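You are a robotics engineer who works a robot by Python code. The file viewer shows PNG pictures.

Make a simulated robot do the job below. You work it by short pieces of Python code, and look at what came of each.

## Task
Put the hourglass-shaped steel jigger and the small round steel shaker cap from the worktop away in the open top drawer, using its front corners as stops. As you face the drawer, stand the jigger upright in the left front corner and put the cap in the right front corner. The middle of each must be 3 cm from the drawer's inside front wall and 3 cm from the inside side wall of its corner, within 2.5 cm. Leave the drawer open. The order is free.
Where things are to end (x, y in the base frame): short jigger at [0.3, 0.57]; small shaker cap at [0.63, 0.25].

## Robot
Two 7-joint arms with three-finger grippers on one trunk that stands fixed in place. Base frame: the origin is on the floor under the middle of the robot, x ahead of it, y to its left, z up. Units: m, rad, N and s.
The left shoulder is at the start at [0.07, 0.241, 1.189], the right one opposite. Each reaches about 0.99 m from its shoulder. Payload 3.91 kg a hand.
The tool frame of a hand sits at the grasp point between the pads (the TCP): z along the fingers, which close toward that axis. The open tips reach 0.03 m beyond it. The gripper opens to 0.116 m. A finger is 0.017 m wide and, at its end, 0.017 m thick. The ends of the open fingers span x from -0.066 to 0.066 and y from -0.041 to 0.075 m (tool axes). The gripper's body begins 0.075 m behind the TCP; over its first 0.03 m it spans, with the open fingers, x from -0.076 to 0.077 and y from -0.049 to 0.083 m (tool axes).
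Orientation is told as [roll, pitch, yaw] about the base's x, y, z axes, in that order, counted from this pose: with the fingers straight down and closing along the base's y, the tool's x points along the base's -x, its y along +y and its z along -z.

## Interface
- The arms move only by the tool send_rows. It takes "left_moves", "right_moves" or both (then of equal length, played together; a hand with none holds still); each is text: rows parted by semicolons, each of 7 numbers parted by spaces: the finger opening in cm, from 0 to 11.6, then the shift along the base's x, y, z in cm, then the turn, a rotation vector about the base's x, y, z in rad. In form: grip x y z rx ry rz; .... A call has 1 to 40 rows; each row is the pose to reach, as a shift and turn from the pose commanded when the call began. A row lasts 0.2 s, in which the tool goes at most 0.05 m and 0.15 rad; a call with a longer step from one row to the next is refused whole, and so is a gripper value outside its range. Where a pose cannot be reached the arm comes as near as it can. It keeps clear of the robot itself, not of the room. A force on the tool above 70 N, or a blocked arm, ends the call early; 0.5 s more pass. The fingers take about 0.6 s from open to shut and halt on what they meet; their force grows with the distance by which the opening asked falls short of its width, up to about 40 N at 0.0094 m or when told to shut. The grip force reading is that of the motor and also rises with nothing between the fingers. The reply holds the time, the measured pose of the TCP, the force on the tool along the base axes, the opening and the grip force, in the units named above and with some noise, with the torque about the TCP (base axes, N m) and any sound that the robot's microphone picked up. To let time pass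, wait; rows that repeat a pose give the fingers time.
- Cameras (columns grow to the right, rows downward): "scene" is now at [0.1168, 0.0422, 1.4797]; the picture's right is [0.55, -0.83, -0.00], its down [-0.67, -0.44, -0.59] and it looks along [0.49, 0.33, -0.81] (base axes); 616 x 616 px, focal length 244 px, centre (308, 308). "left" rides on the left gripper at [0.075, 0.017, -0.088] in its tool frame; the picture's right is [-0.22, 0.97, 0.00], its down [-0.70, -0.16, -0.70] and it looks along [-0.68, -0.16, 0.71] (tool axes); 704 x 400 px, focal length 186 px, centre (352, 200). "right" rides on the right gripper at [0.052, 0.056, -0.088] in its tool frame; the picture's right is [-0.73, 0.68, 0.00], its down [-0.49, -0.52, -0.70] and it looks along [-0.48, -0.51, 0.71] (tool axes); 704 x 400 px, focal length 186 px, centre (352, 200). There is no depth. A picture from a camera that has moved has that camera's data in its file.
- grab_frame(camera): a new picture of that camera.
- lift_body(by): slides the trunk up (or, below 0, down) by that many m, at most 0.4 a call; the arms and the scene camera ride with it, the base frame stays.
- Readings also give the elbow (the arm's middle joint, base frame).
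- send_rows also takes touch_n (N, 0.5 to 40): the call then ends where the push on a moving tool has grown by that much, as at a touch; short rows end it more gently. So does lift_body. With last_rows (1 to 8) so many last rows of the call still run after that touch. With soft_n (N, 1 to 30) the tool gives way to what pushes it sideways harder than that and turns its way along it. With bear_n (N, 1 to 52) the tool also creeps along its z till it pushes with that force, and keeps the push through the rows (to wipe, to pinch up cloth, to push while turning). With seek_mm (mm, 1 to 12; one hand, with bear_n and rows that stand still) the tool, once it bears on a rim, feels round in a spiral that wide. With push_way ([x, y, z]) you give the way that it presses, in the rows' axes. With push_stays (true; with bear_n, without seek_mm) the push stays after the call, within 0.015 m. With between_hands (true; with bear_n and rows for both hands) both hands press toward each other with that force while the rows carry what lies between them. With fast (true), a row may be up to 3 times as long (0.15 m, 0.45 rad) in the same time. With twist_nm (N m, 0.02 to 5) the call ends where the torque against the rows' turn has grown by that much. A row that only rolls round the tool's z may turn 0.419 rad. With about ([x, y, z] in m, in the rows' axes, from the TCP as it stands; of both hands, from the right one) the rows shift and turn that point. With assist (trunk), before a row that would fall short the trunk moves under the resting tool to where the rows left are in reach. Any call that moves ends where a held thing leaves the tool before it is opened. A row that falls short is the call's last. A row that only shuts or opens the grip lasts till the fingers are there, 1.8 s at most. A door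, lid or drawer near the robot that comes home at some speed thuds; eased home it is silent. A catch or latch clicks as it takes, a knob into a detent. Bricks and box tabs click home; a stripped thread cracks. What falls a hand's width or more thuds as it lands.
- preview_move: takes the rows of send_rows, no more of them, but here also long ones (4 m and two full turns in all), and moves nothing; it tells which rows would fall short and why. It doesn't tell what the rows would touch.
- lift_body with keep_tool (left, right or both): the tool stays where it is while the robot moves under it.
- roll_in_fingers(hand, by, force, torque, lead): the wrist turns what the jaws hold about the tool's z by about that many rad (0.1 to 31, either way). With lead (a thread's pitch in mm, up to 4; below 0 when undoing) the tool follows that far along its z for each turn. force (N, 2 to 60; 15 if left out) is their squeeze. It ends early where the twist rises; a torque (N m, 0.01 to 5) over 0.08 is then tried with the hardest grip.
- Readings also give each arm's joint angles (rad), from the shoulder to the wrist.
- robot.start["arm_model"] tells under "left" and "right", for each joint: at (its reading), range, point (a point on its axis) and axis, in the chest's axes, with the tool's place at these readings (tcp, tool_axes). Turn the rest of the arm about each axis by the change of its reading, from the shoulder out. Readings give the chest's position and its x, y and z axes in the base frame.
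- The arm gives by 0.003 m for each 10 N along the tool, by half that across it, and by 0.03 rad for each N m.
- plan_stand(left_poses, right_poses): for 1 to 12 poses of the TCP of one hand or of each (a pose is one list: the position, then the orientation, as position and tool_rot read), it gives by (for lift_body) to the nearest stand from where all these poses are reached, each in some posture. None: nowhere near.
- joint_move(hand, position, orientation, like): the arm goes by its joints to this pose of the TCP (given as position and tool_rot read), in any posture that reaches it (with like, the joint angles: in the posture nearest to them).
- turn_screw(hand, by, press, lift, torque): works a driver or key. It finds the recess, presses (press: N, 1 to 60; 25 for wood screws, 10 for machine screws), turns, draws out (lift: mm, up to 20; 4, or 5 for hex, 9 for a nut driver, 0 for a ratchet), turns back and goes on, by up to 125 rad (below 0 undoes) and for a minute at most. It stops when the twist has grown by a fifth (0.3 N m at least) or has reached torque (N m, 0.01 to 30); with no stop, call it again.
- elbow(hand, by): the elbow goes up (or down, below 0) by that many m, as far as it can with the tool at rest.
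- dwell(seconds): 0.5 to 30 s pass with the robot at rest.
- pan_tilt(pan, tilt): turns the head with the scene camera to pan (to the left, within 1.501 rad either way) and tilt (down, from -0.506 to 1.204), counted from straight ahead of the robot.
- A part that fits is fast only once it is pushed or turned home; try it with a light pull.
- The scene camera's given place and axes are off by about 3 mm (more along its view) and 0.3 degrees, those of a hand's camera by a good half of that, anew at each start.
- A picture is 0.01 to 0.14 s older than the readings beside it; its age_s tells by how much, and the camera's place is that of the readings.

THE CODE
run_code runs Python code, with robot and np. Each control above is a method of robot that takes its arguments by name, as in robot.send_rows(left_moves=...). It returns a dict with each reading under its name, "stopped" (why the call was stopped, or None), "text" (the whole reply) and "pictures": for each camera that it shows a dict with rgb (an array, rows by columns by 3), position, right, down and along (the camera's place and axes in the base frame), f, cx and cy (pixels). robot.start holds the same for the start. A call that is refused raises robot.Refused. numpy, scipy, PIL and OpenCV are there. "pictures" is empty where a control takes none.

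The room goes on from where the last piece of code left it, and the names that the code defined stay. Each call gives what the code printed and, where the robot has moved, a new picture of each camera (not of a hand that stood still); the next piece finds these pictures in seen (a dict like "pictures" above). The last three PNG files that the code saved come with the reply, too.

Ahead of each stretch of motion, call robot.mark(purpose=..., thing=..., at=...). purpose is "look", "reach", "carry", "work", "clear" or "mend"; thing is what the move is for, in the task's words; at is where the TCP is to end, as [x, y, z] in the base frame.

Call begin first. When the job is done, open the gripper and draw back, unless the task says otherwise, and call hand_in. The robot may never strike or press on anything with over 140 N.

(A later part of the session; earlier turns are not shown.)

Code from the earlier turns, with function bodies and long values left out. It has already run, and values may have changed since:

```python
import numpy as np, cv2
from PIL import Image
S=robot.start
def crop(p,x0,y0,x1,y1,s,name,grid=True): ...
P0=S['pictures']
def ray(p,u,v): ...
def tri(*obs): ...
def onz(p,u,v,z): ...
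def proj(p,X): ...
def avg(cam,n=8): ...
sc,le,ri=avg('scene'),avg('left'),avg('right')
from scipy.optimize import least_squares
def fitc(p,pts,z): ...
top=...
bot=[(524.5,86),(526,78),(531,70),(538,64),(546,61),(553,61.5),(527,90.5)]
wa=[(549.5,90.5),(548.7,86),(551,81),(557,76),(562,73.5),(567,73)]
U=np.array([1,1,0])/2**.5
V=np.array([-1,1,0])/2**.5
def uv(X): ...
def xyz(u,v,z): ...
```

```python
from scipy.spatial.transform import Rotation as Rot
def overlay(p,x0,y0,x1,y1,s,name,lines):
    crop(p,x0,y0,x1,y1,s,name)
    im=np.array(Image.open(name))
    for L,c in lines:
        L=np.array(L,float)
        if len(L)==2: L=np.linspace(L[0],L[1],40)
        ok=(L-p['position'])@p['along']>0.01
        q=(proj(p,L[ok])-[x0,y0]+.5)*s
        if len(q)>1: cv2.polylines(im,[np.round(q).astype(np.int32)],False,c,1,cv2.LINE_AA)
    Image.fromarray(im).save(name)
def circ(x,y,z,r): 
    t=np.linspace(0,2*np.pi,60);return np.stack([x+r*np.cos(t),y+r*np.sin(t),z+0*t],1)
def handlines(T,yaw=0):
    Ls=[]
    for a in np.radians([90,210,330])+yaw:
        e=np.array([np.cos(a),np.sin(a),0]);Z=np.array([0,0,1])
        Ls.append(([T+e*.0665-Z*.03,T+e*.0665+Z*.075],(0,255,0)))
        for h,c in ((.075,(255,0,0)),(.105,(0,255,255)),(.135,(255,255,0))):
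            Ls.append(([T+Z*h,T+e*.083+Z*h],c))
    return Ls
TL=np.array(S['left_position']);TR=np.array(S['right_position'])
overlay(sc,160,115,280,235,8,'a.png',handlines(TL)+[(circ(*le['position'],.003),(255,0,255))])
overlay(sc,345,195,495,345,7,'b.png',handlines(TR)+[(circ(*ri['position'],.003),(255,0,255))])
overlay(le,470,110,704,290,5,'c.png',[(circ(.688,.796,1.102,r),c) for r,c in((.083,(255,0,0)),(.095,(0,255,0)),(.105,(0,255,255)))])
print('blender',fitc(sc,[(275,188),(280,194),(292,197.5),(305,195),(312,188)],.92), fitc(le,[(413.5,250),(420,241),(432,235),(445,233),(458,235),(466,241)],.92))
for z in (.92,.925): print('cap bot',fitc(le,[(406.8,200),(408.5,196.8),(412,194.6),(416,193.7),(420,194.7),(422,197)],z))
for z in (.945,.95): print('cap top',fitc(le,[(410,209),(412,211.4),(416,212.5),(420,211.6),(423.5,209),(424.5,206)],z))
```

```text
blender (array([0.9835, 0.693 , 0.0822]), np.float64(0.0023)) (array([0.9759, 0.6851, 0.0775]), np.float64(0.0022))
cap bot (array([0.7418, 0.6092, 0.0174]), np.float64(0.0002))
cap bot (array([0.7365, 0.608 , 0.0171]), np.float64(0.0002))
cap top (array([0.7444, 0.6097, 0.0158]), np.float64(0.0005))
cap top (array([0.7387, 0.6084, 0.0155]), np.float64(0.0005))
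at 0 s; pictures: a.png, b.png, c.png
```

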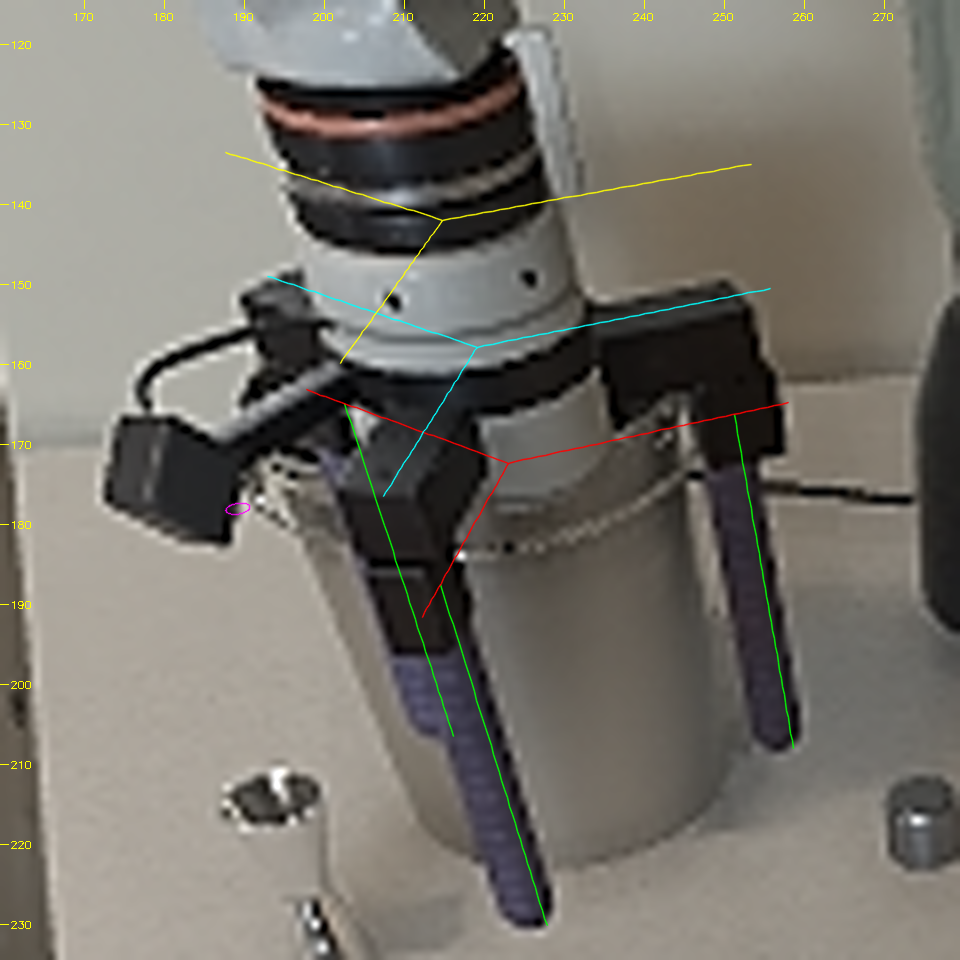

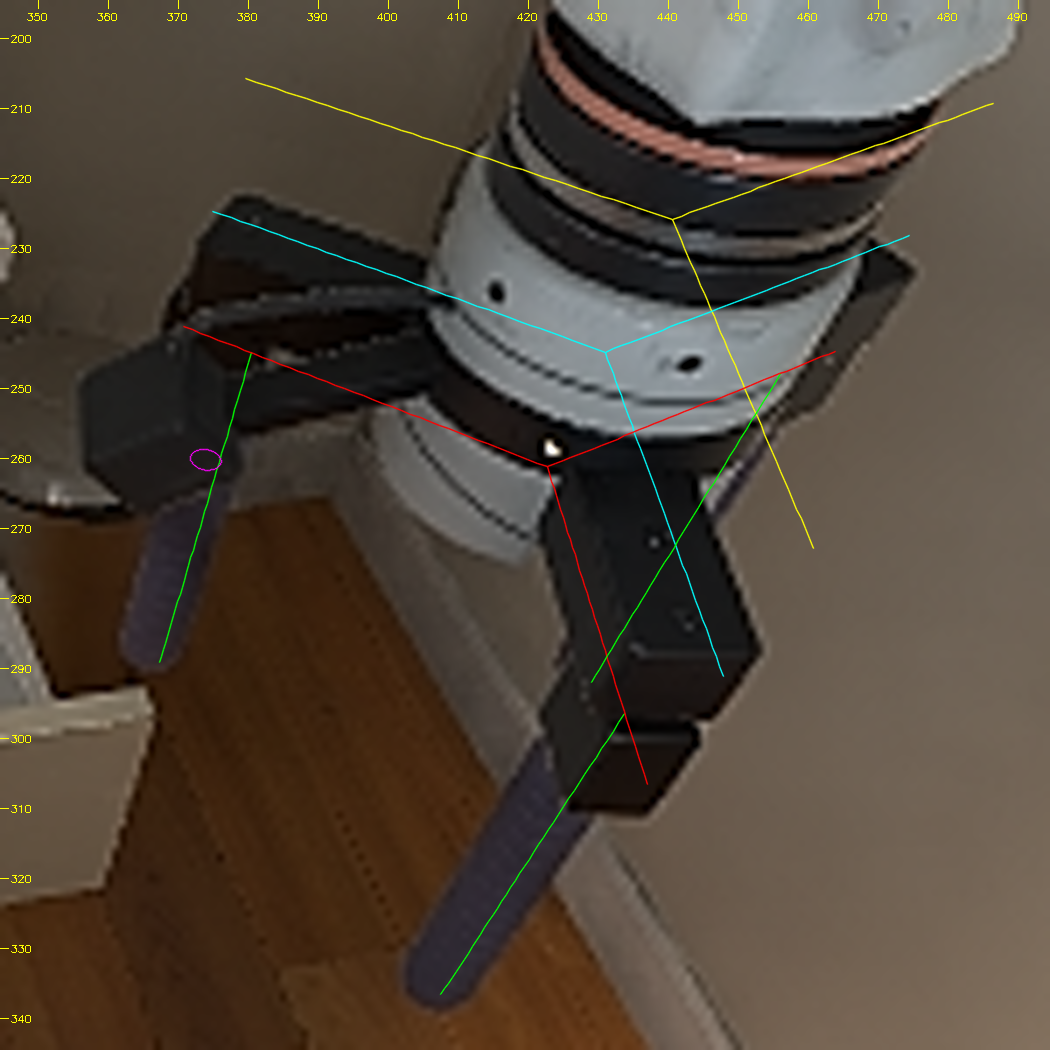

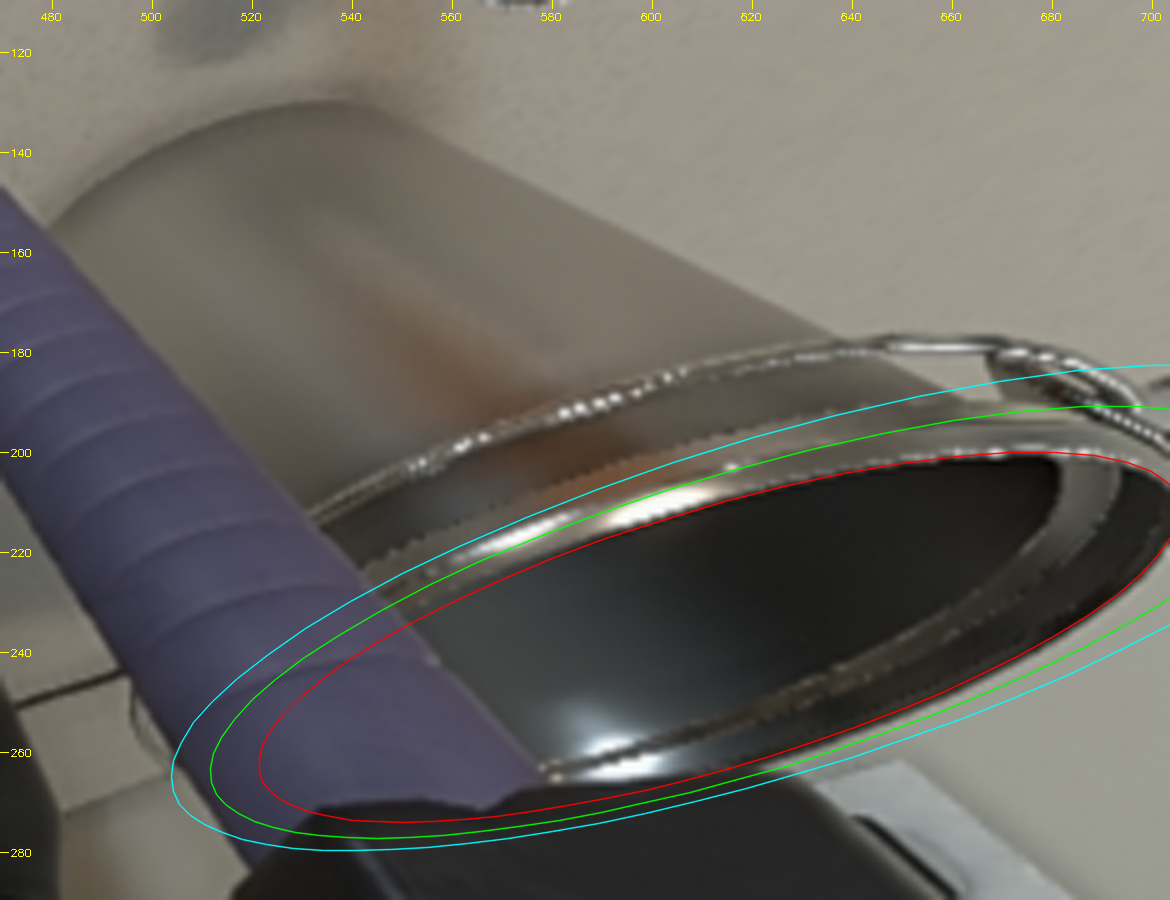

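```python
from scipy.interpolate import BSpline
cmd=dict(p=np.array(S['left_position']),yaw=0.0,g=11.6)
def plan(pts,yaw=None,g=None,vmax=.04,wmax=.12,yr=(0,1),gr=(0,1),nmin=3):
    P=np.array([cmd['p']]+[np.array(q,float) for q in pts]);k=min(2,len(P)-1)
    t=np.r_[[0]*k,np.linspace(0,1,len(P)-k+1),[1]*k]
    C=BSpline(t,P,k)(np.linspace(0,1,600));s=np.r_[0,np.cumsum(np.linalg.norm(np.diff(C,axis=0),axis=1))]
    yaw=cmd['yaw'] if yaw is None else yaw; g=cmd['g'] if g is None else g
    def ramp(f,r): return np.clip((f-r[0])/(r[1]-r[0]),0,1)
    for n in range(nmin,41):
        i=np.arange(n)+.5; w=np.minimum(1,np.minimum(i,n-i)/2.5); f=np.r_[0,np.cumsum(w)]/w.sum()
        X=np.stack([np.interp(f*s[-1],s,C[:,j]) for j in range(3)],1)
        Y=cmd['yaw']+(yaw-cmd['yaw'])*ramp(f,yr);G=cmd['g']+(g-cmd['g'])*ramp(f,gr)
        if np.linalg.norm(np.diff(X,axis=0),axis=1).max()<=vmax and np.abs(np.diff(Y)).max()<=wmax: break
    return [(G[i],X[i],Y[i]) for i in range(1,n+1)]
def txt(R): return '; '.join('%.2f %.3f %.3f %.3f 0 0 %.4f'%(g,*((x-cmd['p'])*100),y-cmd['yaw']) for g,x,y in R)
def show(r):
    print('stopped:',r['stopped'])
    for k in ['time','left_position','left_tool_rot','left_contact_force','left_moment','left_opening','left_gripper_force','left_joint angles','left_elbow','chest position']: print(k,r.get(k))
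    for l in r['text'].splitlines():
        if 'sound' in l or 'heard' in l: print(l)
def go(R,**kw):
    r=robot.send_rows(left_moves=txt(R),**kw)
    if r['stopped'] is None: cmd.update(g=R[-1][0],p=np.array(R[-1][1]),yaw=R[-1][2])
    else: cmd.update(p=np.array(r['left_position']),yaw=r['left_tool_rot'][2])
    show(r);return r
d=np.radians
print(robot.plan_stand(left_poses=[[.526,.772,1.012,0,0,d(-22)],[.31,.567,.862,0,0,d(-30)],[.743,.609,.955,0,0,d(60)],[.62,.255,.805,0,0,d(-55)]])['text'])
R=plan([[.52,.74,1.135],[.526,.772,1.07]],yaw=d(-22),g=7.2)
pv=robot.preview_move(left_moves=txt(R));print(pv['text'])
robot.mark(purpose='reach',thing='hourglass-shaped steel jigger',at=[.526,.772,1.012])
r=go(R)
```

```text
by: None
every row is in reach
stopped: None
time 3.1
left_position [0.524, 0.7709, 1.07]
left_tool_rot [-0.004, -0.001, -0.382]
left_contact_force [0.7, -0.7, 1.3]
left_moment [0.01, 0.01, -0.02]
left_opening 0.0726
left_gripper_force 0.1
left_joint angles [2.424, 0.625, -0.663, 0.972, 0.497, -1.492, -0.845]
left_elbow [0.28, 0.4766, 1.3883]
chest position [0.005, 0.0019, 1.1892]
at 3 s; pictures: scene, left
```

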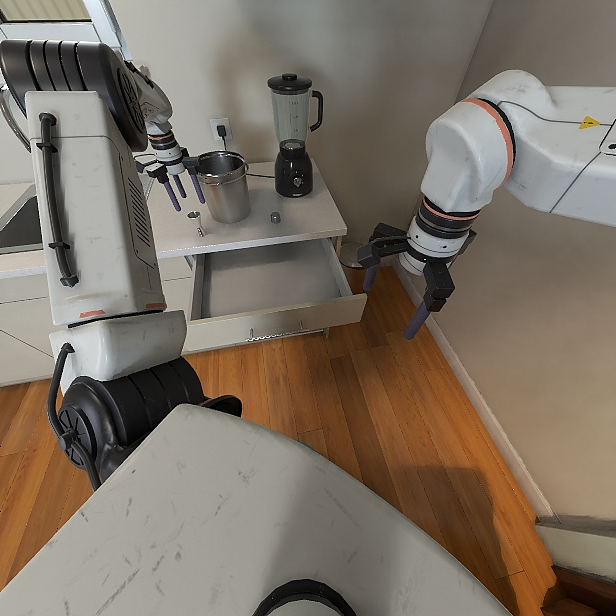

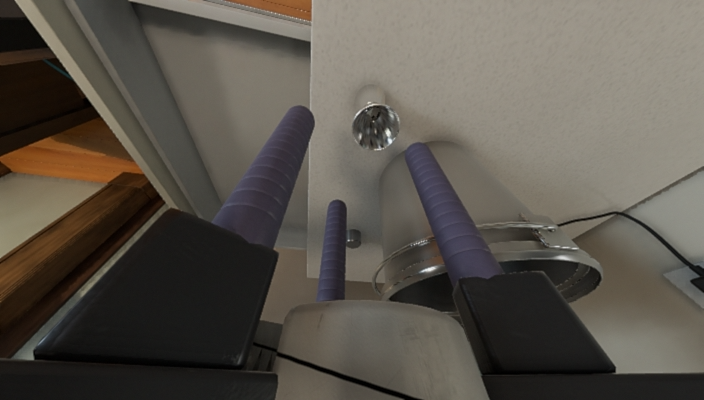

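```python
le1=avg('left');sc1=avg('scene')
crop(le1,330,70,420,160,10,'a.png')
crop(sc1,170,135,320,245,7,'b.png')
crop(le1,340,180,620,330,4,'c.png')
for ps in [[.526,.772,1.012,0,0,d(-22)],[.31,.567,.862,0,0,d(-30)],[.743,.609,.955,0,0,d(60)],[.743,.609,.955,0,0,d(-20)],[.743,.609,1.0,0,0,d(60)],[.62,.255,.805,0,0,d(-55)]]:
    print(np.round(ps,3),robot.plan_stand(left_poses=[ps]))
    print('   ',robot.preview_move(left_moves=txt([(7,np.array(ps[:3]),ps[5])]))['text'])
```

```text
[ 0.526  0.772  1.012  0.     0.    -0.384] {'stopped': None, 'text': 'by: 0.0', 'by': 0.0, 'pictures': {}}
    every row is in reach
[ 0.31   0.567  0.862  0.     0.    -0.524] {'stopped': None, 'text': 'by: 0.0', 'by': 0.0, 'pictures': {}}
    every row is in reach
[0.743 0.609 0.955 0.    0.    1.047] {'stopped': None, 'text': 'by: None', 'by': None, 'pictures': {}}
    every row is in reach
[ 0.743  0.609  0.955  0.     0.    -0.349] {'stopped': None, 'text': 'by: None', 'by': None, 'pictures': {}}
    every row is in reach
[0.743 0.609 1.    0.    0.    1.047] {'stopped': None, 'text': 'by: None', 'by': None, 'pictures': {}}
    every row is in reach
[ 0.62   0.255  0.805  0.     0.    -0.96 ] {'stopped': None, 'text': 'by: 0.0', 'by': 0.0, 'pictures': {}}
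    every row is in reach
at 3 s; pictures: scene, a.png, b.png, c.png
```

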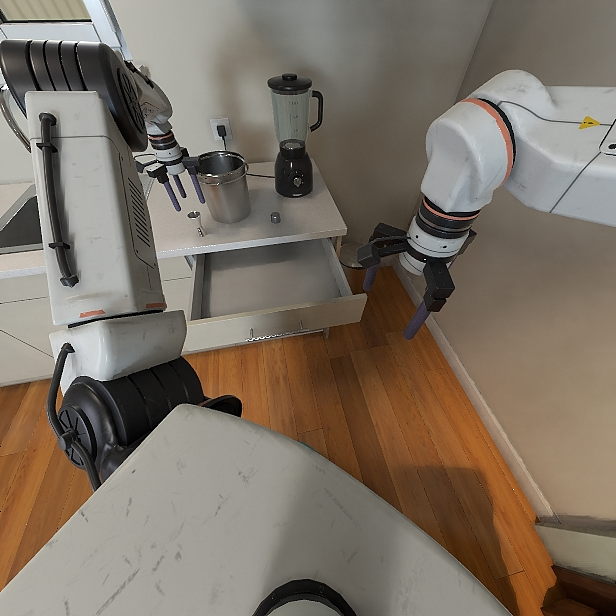

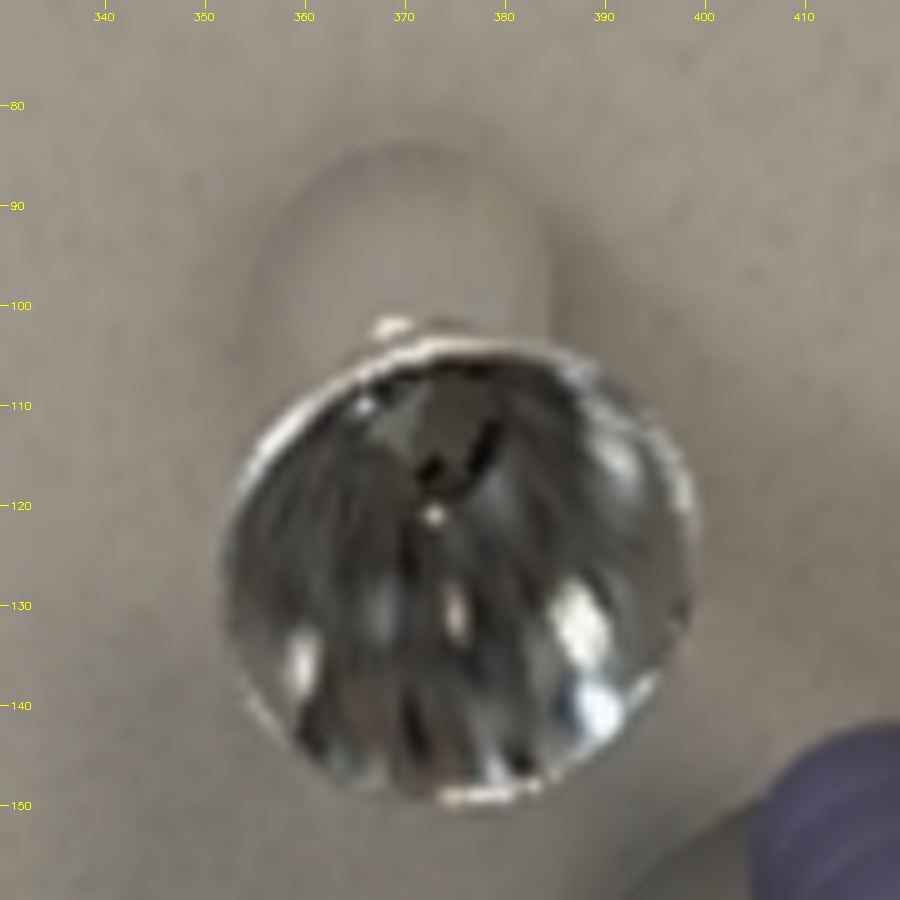

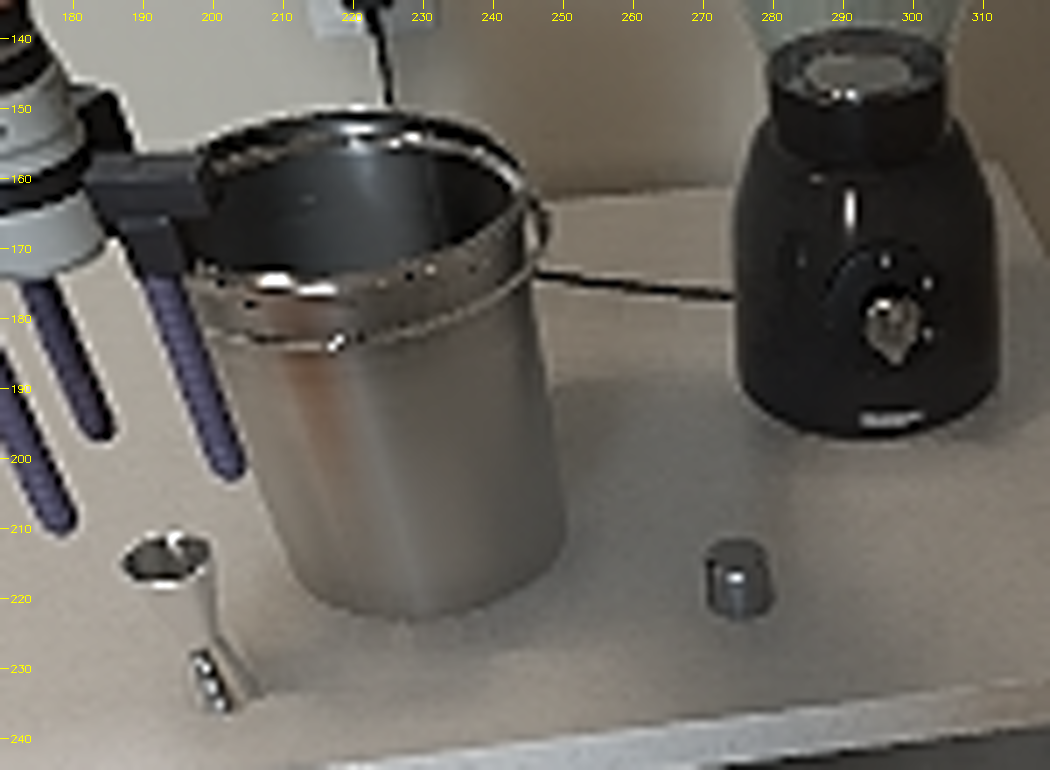

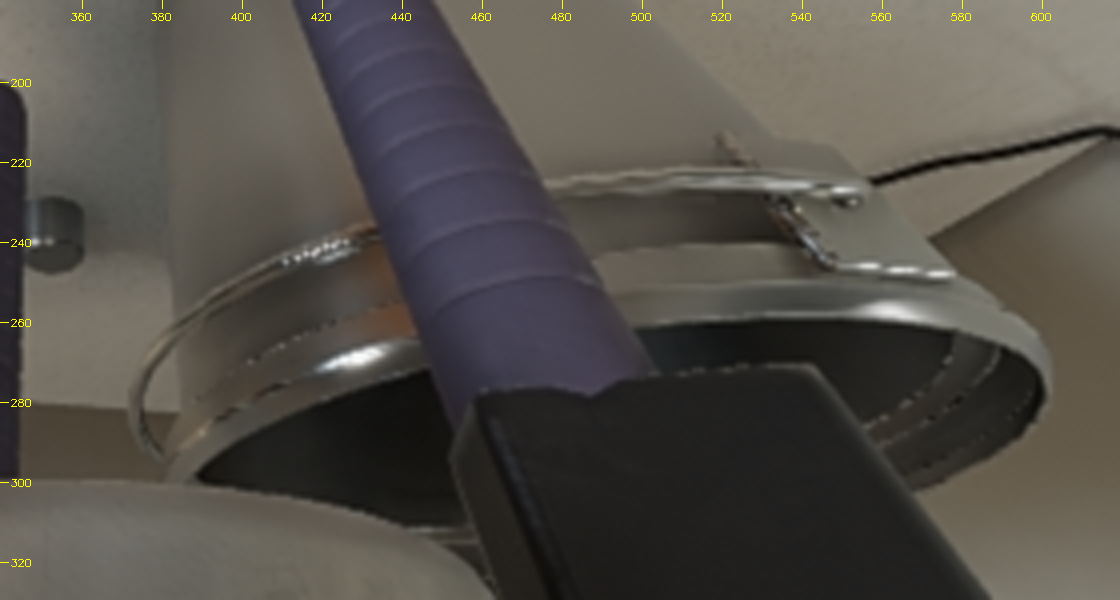

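```python
def fit3(obs,x0):
    def res(a):
        o=[]
        for p,pts in obs:
            for u,v in pts:
                oo,dd=ray(p,u,v);X=oo+dd*(a[2]-oo[2])/dd[2]
                o.append(np.linalg.norm(X[:2]-a[:2])-a[3])
        return o
    r=least_squares(res,x0);return r.x.round(4),np.abs(r.fun).max().round(4)
top1=[(351.8,127),(354,116.5),(361,108.5),(368,104.7),(376,103.3),(387,105.5),(395,112),(399.3,122),(397.5,134),(390,144.5),(378,149.7),(364,147.5),(355,140)]
bot1=[(355,100),(357,92),(363,86),(370,84),(378,86),(383,91),(385,98)]
print(le1['position'])
for z in (1.0,1.006): print(z,fitc(le1,top1,z))
for z in (.92,.925): print(z,fitc(le1,bot1,z))
print('top',fit3([(le,top),(le1,top1)],[.52,.77,1,.02]))
print('bot',fit3([(le,bot),(le1,bot1)],[.52,.77,.92,.02]))
print('bucket rim',fit3([(le,[(556,234),(590,217),(630,205),(670,200),(695,203),(700,220),(660,247),(630,258)]),(le1,[(390,300),(410,286),(445,272),(500,262),(540,260),(580,263),(598,274),(594,286),(570,301)]),(sc1,[(200,155),(220,151),(236,154),(244,162),(235,171),(218,175),(200,173)])],[.69,.79,1.1,.085]))
print('bail',fit3([(le,[(535,212),(560,200),(590,190),(620,182),(655,178.5)]),(le1,[(373,282),(378,268),(395,254),(420,242),(480,226),(515,223)]),(sc1,[(202,182.5),(217,183.5),(232,181),(243,174.5),(247.5,168)])],[.69,.79,1.08,.1]))
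print('edge',uv(onz(le1,311,10,.92)),uv(onz(le1,307,276,.92)))
```

```text
[0.4615 0.8146 1.1604]
1.0 (array([0.5302, 0.7912, 0.0209]), np.float64(0.0006))
1.006 (array([0.5276, 0.792 , 0.0201]), np.float64(0.0005))
0.92 (array([0.5317, 0.7908, 0.0179]), np.float64(0.0003))
0.925 (array([0.5302, 0.7913, 0.0176]), np.float64(0.0003))
top (array([0.535 , 0.7895, 0.9881, 0.022 ]), np.float64(0.0011))
bot (array([0.5353, 0.7895, 0.9083, 0.0189]), np.float64(0.0005))
bucket rim (array([0.699 , 0.8005, 1.0989, 0.0883]), np.float64(0.0075))
bail (array([0.6938, 0.7957, 1.0759, 0.0948]), np.float64(0.0029))
edge [0.8644 0.2476 0.92  ] [ 0.8658 -0.3258  0.92  ]
at 3 s; pictures: none, as the robot has not moved
```

```python
robot.mark(purpose='reach',thing='hourglass-shaped steel jigger',at=[.535,.790,.997])
R=plan([[.536,.7905,1.055],[.536,.7905,1.03],[.536,.7905,.997]],yaw=d(-26),vmax=.02,yr=(0,.5))
r=go(R)
le2=avg('left',4);sc2=avg('scene',4)
T=np.array(r['left_position'])
overlay(le2,300,130,450,270,7,'a.png',[(circ(T[0],T[1],.989,.022),(0,255,0)),(circ(T[0],T[1],.908,.019),(255,0,0))])
crop(sc2,160,150,280,250,8,'b.png')
```

```text
stopped: None
time 5.0
left_position [0.5329, 0.7902, 0.9985]
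left_tool_rot [-0.003, -0.003, -0.452]
left_contact_force [0.0, -0.6, -0.2]
left_moment [0.0, -0.02, 0.03]
left_opening 0.0726
left_gripper_force 0.0
left_joint angles [2.255, 0.695, -0.597, 0.888, 0.517, -1.41, -0.969]
left_elbow [0.2992, 0.4891, 1.3396]
chest position [0.0051, 0.0021, 1.1896]
at 5 s; pictures: scene, left, a.png, b.png
```

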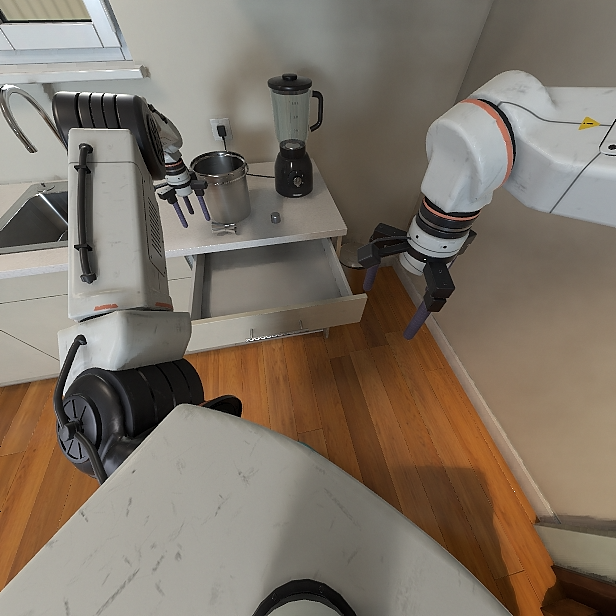

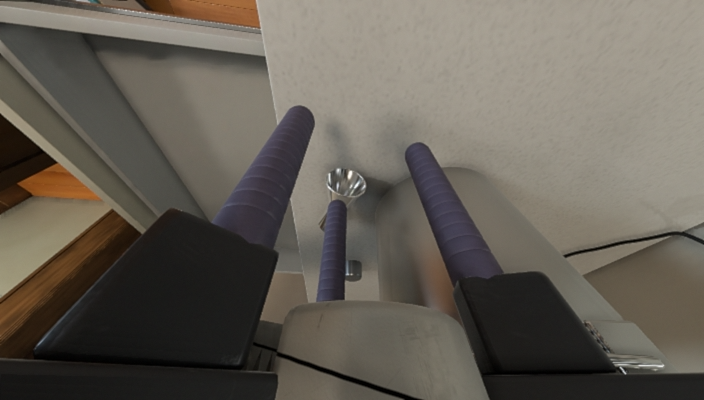

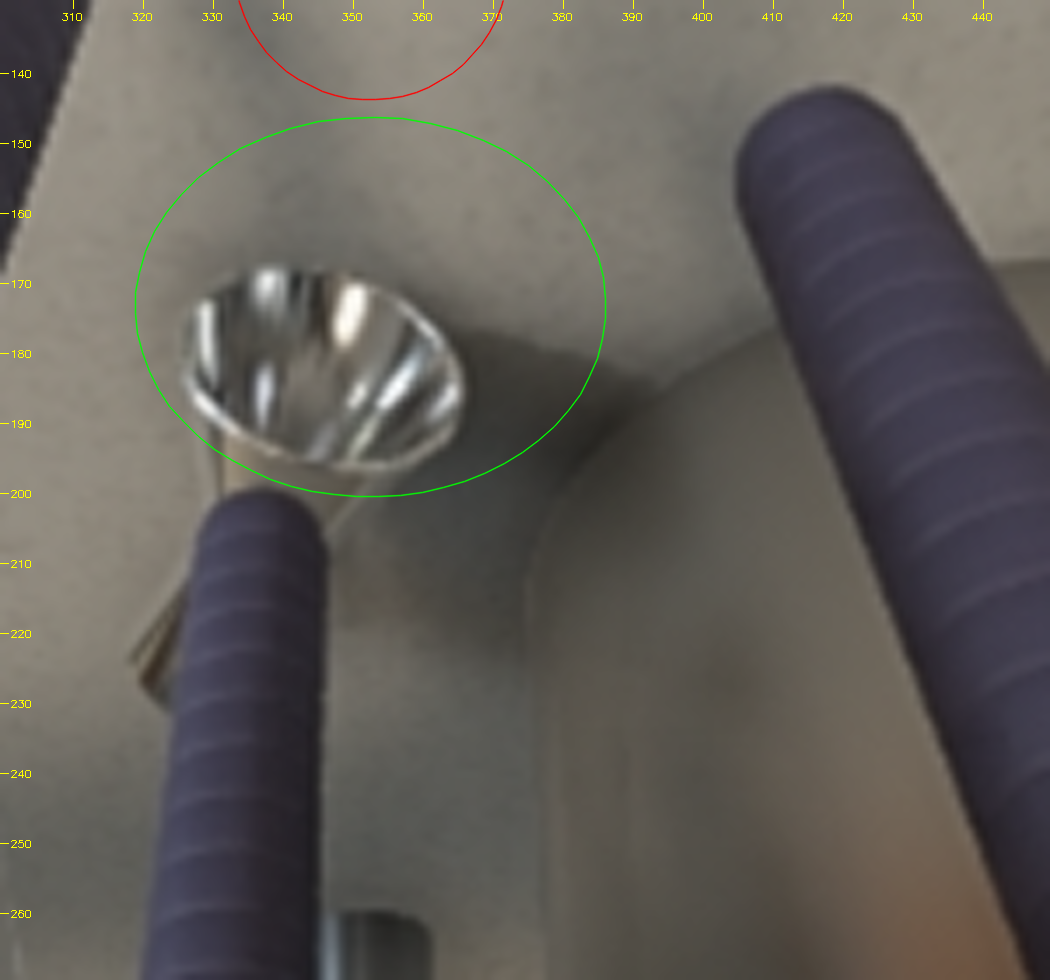

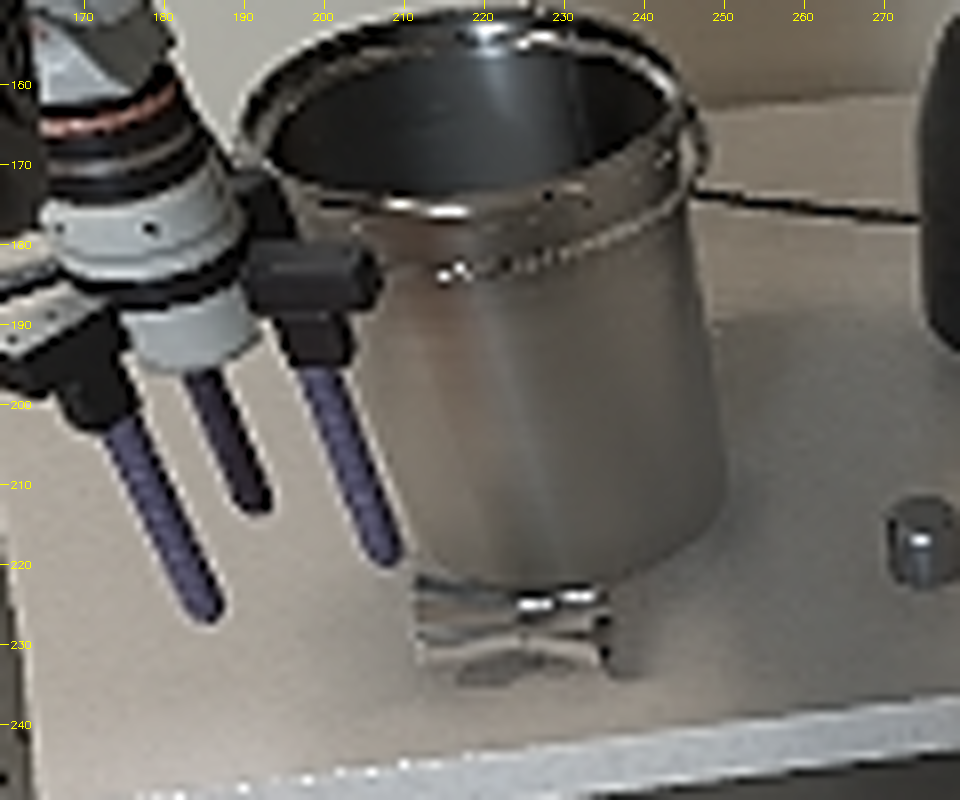

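```python
print(r['text'])
for q in R: print(np.round(q[0],2),q[1].round(4),round(q[2],3))
le2b=avg('left',6);sc2b=avg('scene',8)
print(le2b['position'],le2b['along'])
print(np.abs(le2b['rgb'].astype(int)-le2['rgb'])[160:240,310:370].max())
crop(le2b,305,155,385,245,11,'a.png')
crop(sc2b,195,205,255,250,18,'b.png')
overlay(sc1,160,180,240,250,12,'c.png',[(circ(.535,.7895,.989,.022),(0,255,0)),(circ(.535,.7895,.908,.019),(255,0,0))])
```

```text
time: 5.0
left_position: [0.5329, 0.7902, 0.9985]
left_tool_rot: [-0.003, -0.003, -0.452]
left_contact_force: [0.0, -0.6, -0.2]
left_moment: [0.0, -0.02, 0.03]
left_opening: 0.0726
left_gripper_force: 0.0
left_joint angles: [2.255, 0.695, -0.597, 0.888, 0.517, -1.41, -0.969]
left_elbow: [0.2992, 0.4891, 1.3396]
right_position: [0.4319, 0.0505, 1.1574]
right_tool_rot: [-0.001, 0.001, -0.001]
right_contact_force: [-0.1, -0.2, 0.2]
right_moment: [0.02, 0.0, 0.01]
right_opening: 0.116
right_gripper_force: 0.1
right_joint angles: [2.258, 0.342, 1.389, 1.885, 1.669, 1.747, -2.238]
right_elbow: [0.3523, -0.3371, 1.4115]
left joints allow a turn about the tool's z of: [2.443, -4.189]
trunk travel left (down, up): [-0.726, 0.114]
chest position: [0.0051, 0.0021, 1.1896]
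chest axes: [[1.0, 0.0, -0.0037], [0.0, 1.0, -0.0022], [0.0037, 0.0022, 1.0]]
head pan, tilt: [0.585, 0.932]
7.2 [0.5274 0.7745 1.0679] -0.39
7.2 [0.5312 0.7816 1.061 ] -0.408
7.2 [0.5358 0.7901 1.0464] -0.439
7.2 [0.536  0.7905 1.0288] -0.454
7.2 [0.536  0.7905 1.0111] -0.454
7.2 [0.536  0.7905 1.0005] -0.454
7.2 [0.536  0.7905 0.997 ] -0.454
[0.4745 0.8373 1.0871] [ 0.5449 -0.442  -0.7126]
8
at 5 s; pictures: a.png, b.png, c.png
```

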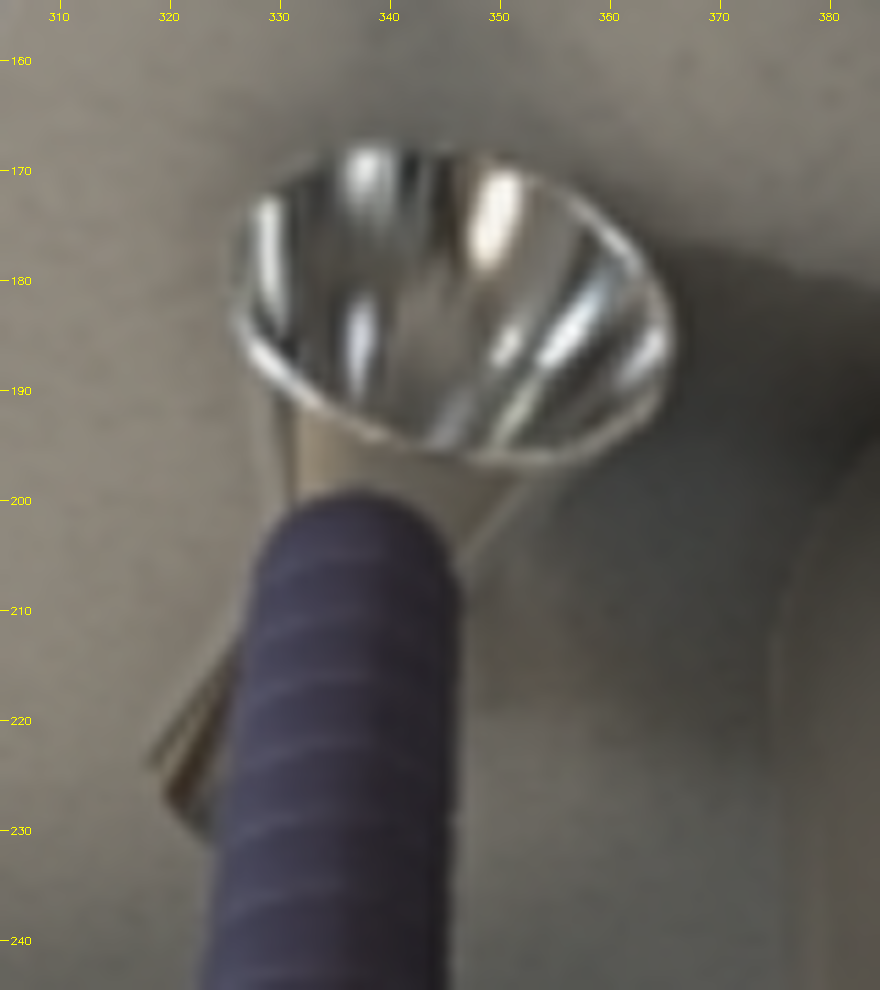

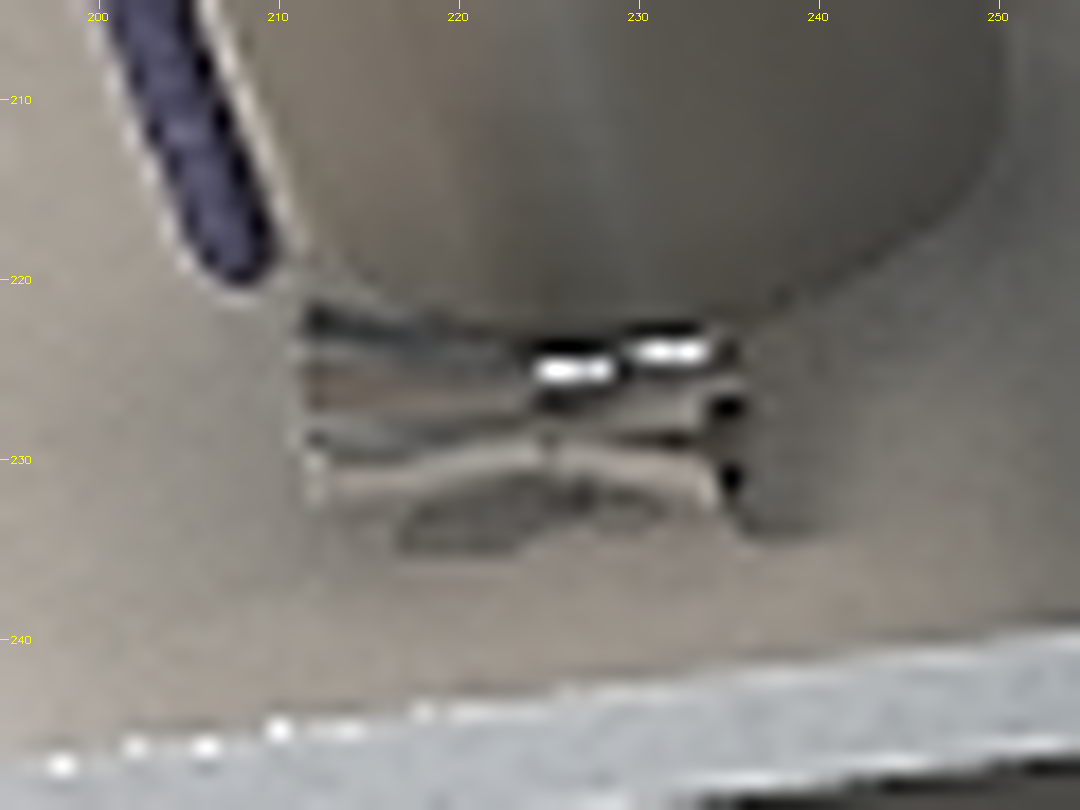

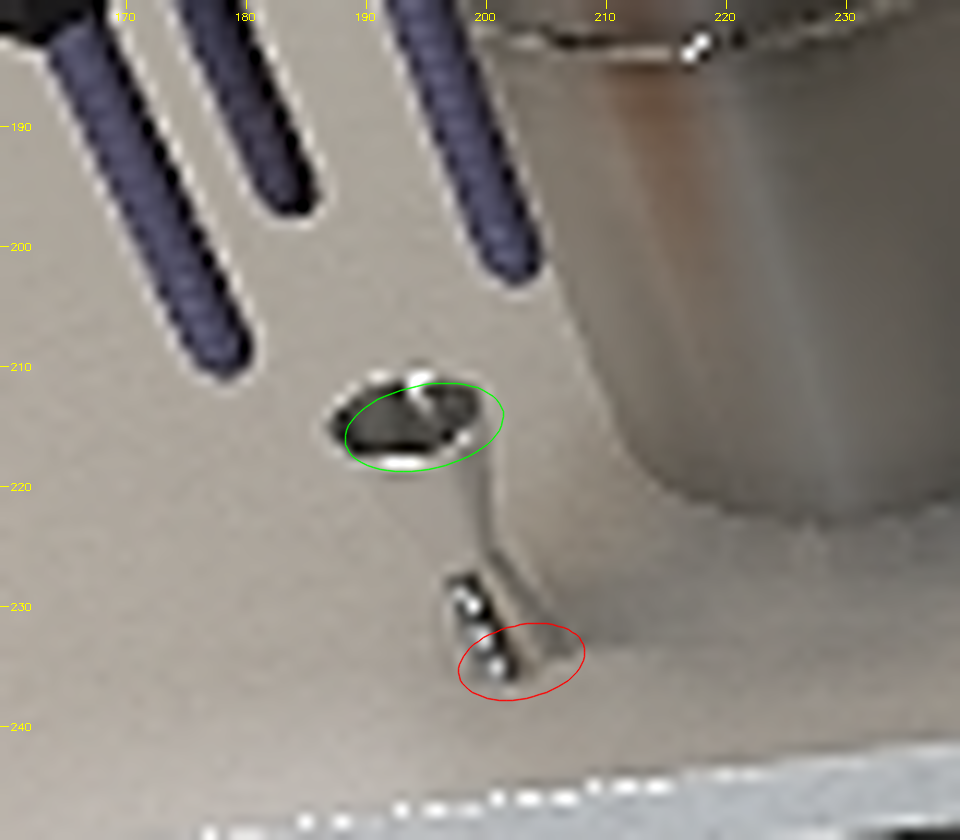

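```python
R0=np.diag([-1.,1,-1])
def toolR(rpy): return Rot.from_euler('xyz',rpy).as_matrix()@R0
r2=r
T2=np.array(r2['left_position']);RT2=toolR(r2['left_tool_rot'])
camT=RT2.T@(le2b['position']-T2);camA=RT2.T@np.stack([le2b['right'],le2b['down'],le2b['along']],1)
print(camT,camA)
RT0=toolR(S['left_tool_rot']);print(RT0.T@(le['position']-TL),RT0.T@np.stack([le['right'],le['down'],le['along']],1))
# finger outlines in the hand pictures
def fmask(p):
    a=p['rgb'].astype(float);a=cv2.resize(a,None,fx=4,fy=4,interpolation=cv2.INTER_CUBIC)
    return a
def sph(c,r,n=300):
    i=np.arange(n)+.5;ph=np.arccos(1-2*i/n);th=np.pi*(1+5**.5)*i
    return c+r*np.stack([np.cos(th)*np.sin(ph),np.sin(th)*np.sin(ph),np.cos(ph)],1)
def fingers(T,RT,op,rad=.0085):
    out=[]
    for a in np.radians([90,210,330]):
        e=np.array([np.cos(a),np.sin(a),0])*(op/2+rad)
        out.append(np.concatenate([sph(T+RT@(e+[0,0,z]),rad) for z in (.03-rad,-.055)]))
    return out
def ovh(p,box,s,name,clouds,lines=[]):
    overlay(p,*box,s,name,lines);im=np.array(Image.open(name))
    for C in clouds:
        q=((proj(p,C)-box[:2]+.5)*s).astype(np.float32);h=cv2.convexHull(q)
        cv2.polylines(im,[np.round(h).astype(np.int32)],True,(0,255,0),1,cv2.LINE_AA)
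    Image.fromarray(im).save(name)
ovh(le2b,(200,90,520,320),4,'a.png',fingers(T2,RT2,.0726))
ovh(le,(100,50,600,320),3,'b.png',fingers(TL,RT0,.1162))
ovh(sc2b,(160,180,240,245),12,'c.png',fingers(T2,RT2,.0726))
```

```text
[ 0.07284073  0.01659636 -0.08886911] [[-2.25168397e-01 -6.96787634e-01 -6.81088125e-01]
 [ 9.74296285e-01 -1.61044699e-01 -1.57474107e-01]
 [-4.73675653e-05 -6.98932799e-01  7.15122117e-01]]
[ 0.07527112  0.01706321 -0.08800775] [[-0.22347558 -0.69393971 -0.68445532]
 [ 0.97477595 -0.15799235 -0.15799566]
 [ 0.0015513  -0.70245263  0.71175826]]
at 5 s; pictures: a.png, b.png, c.png
```

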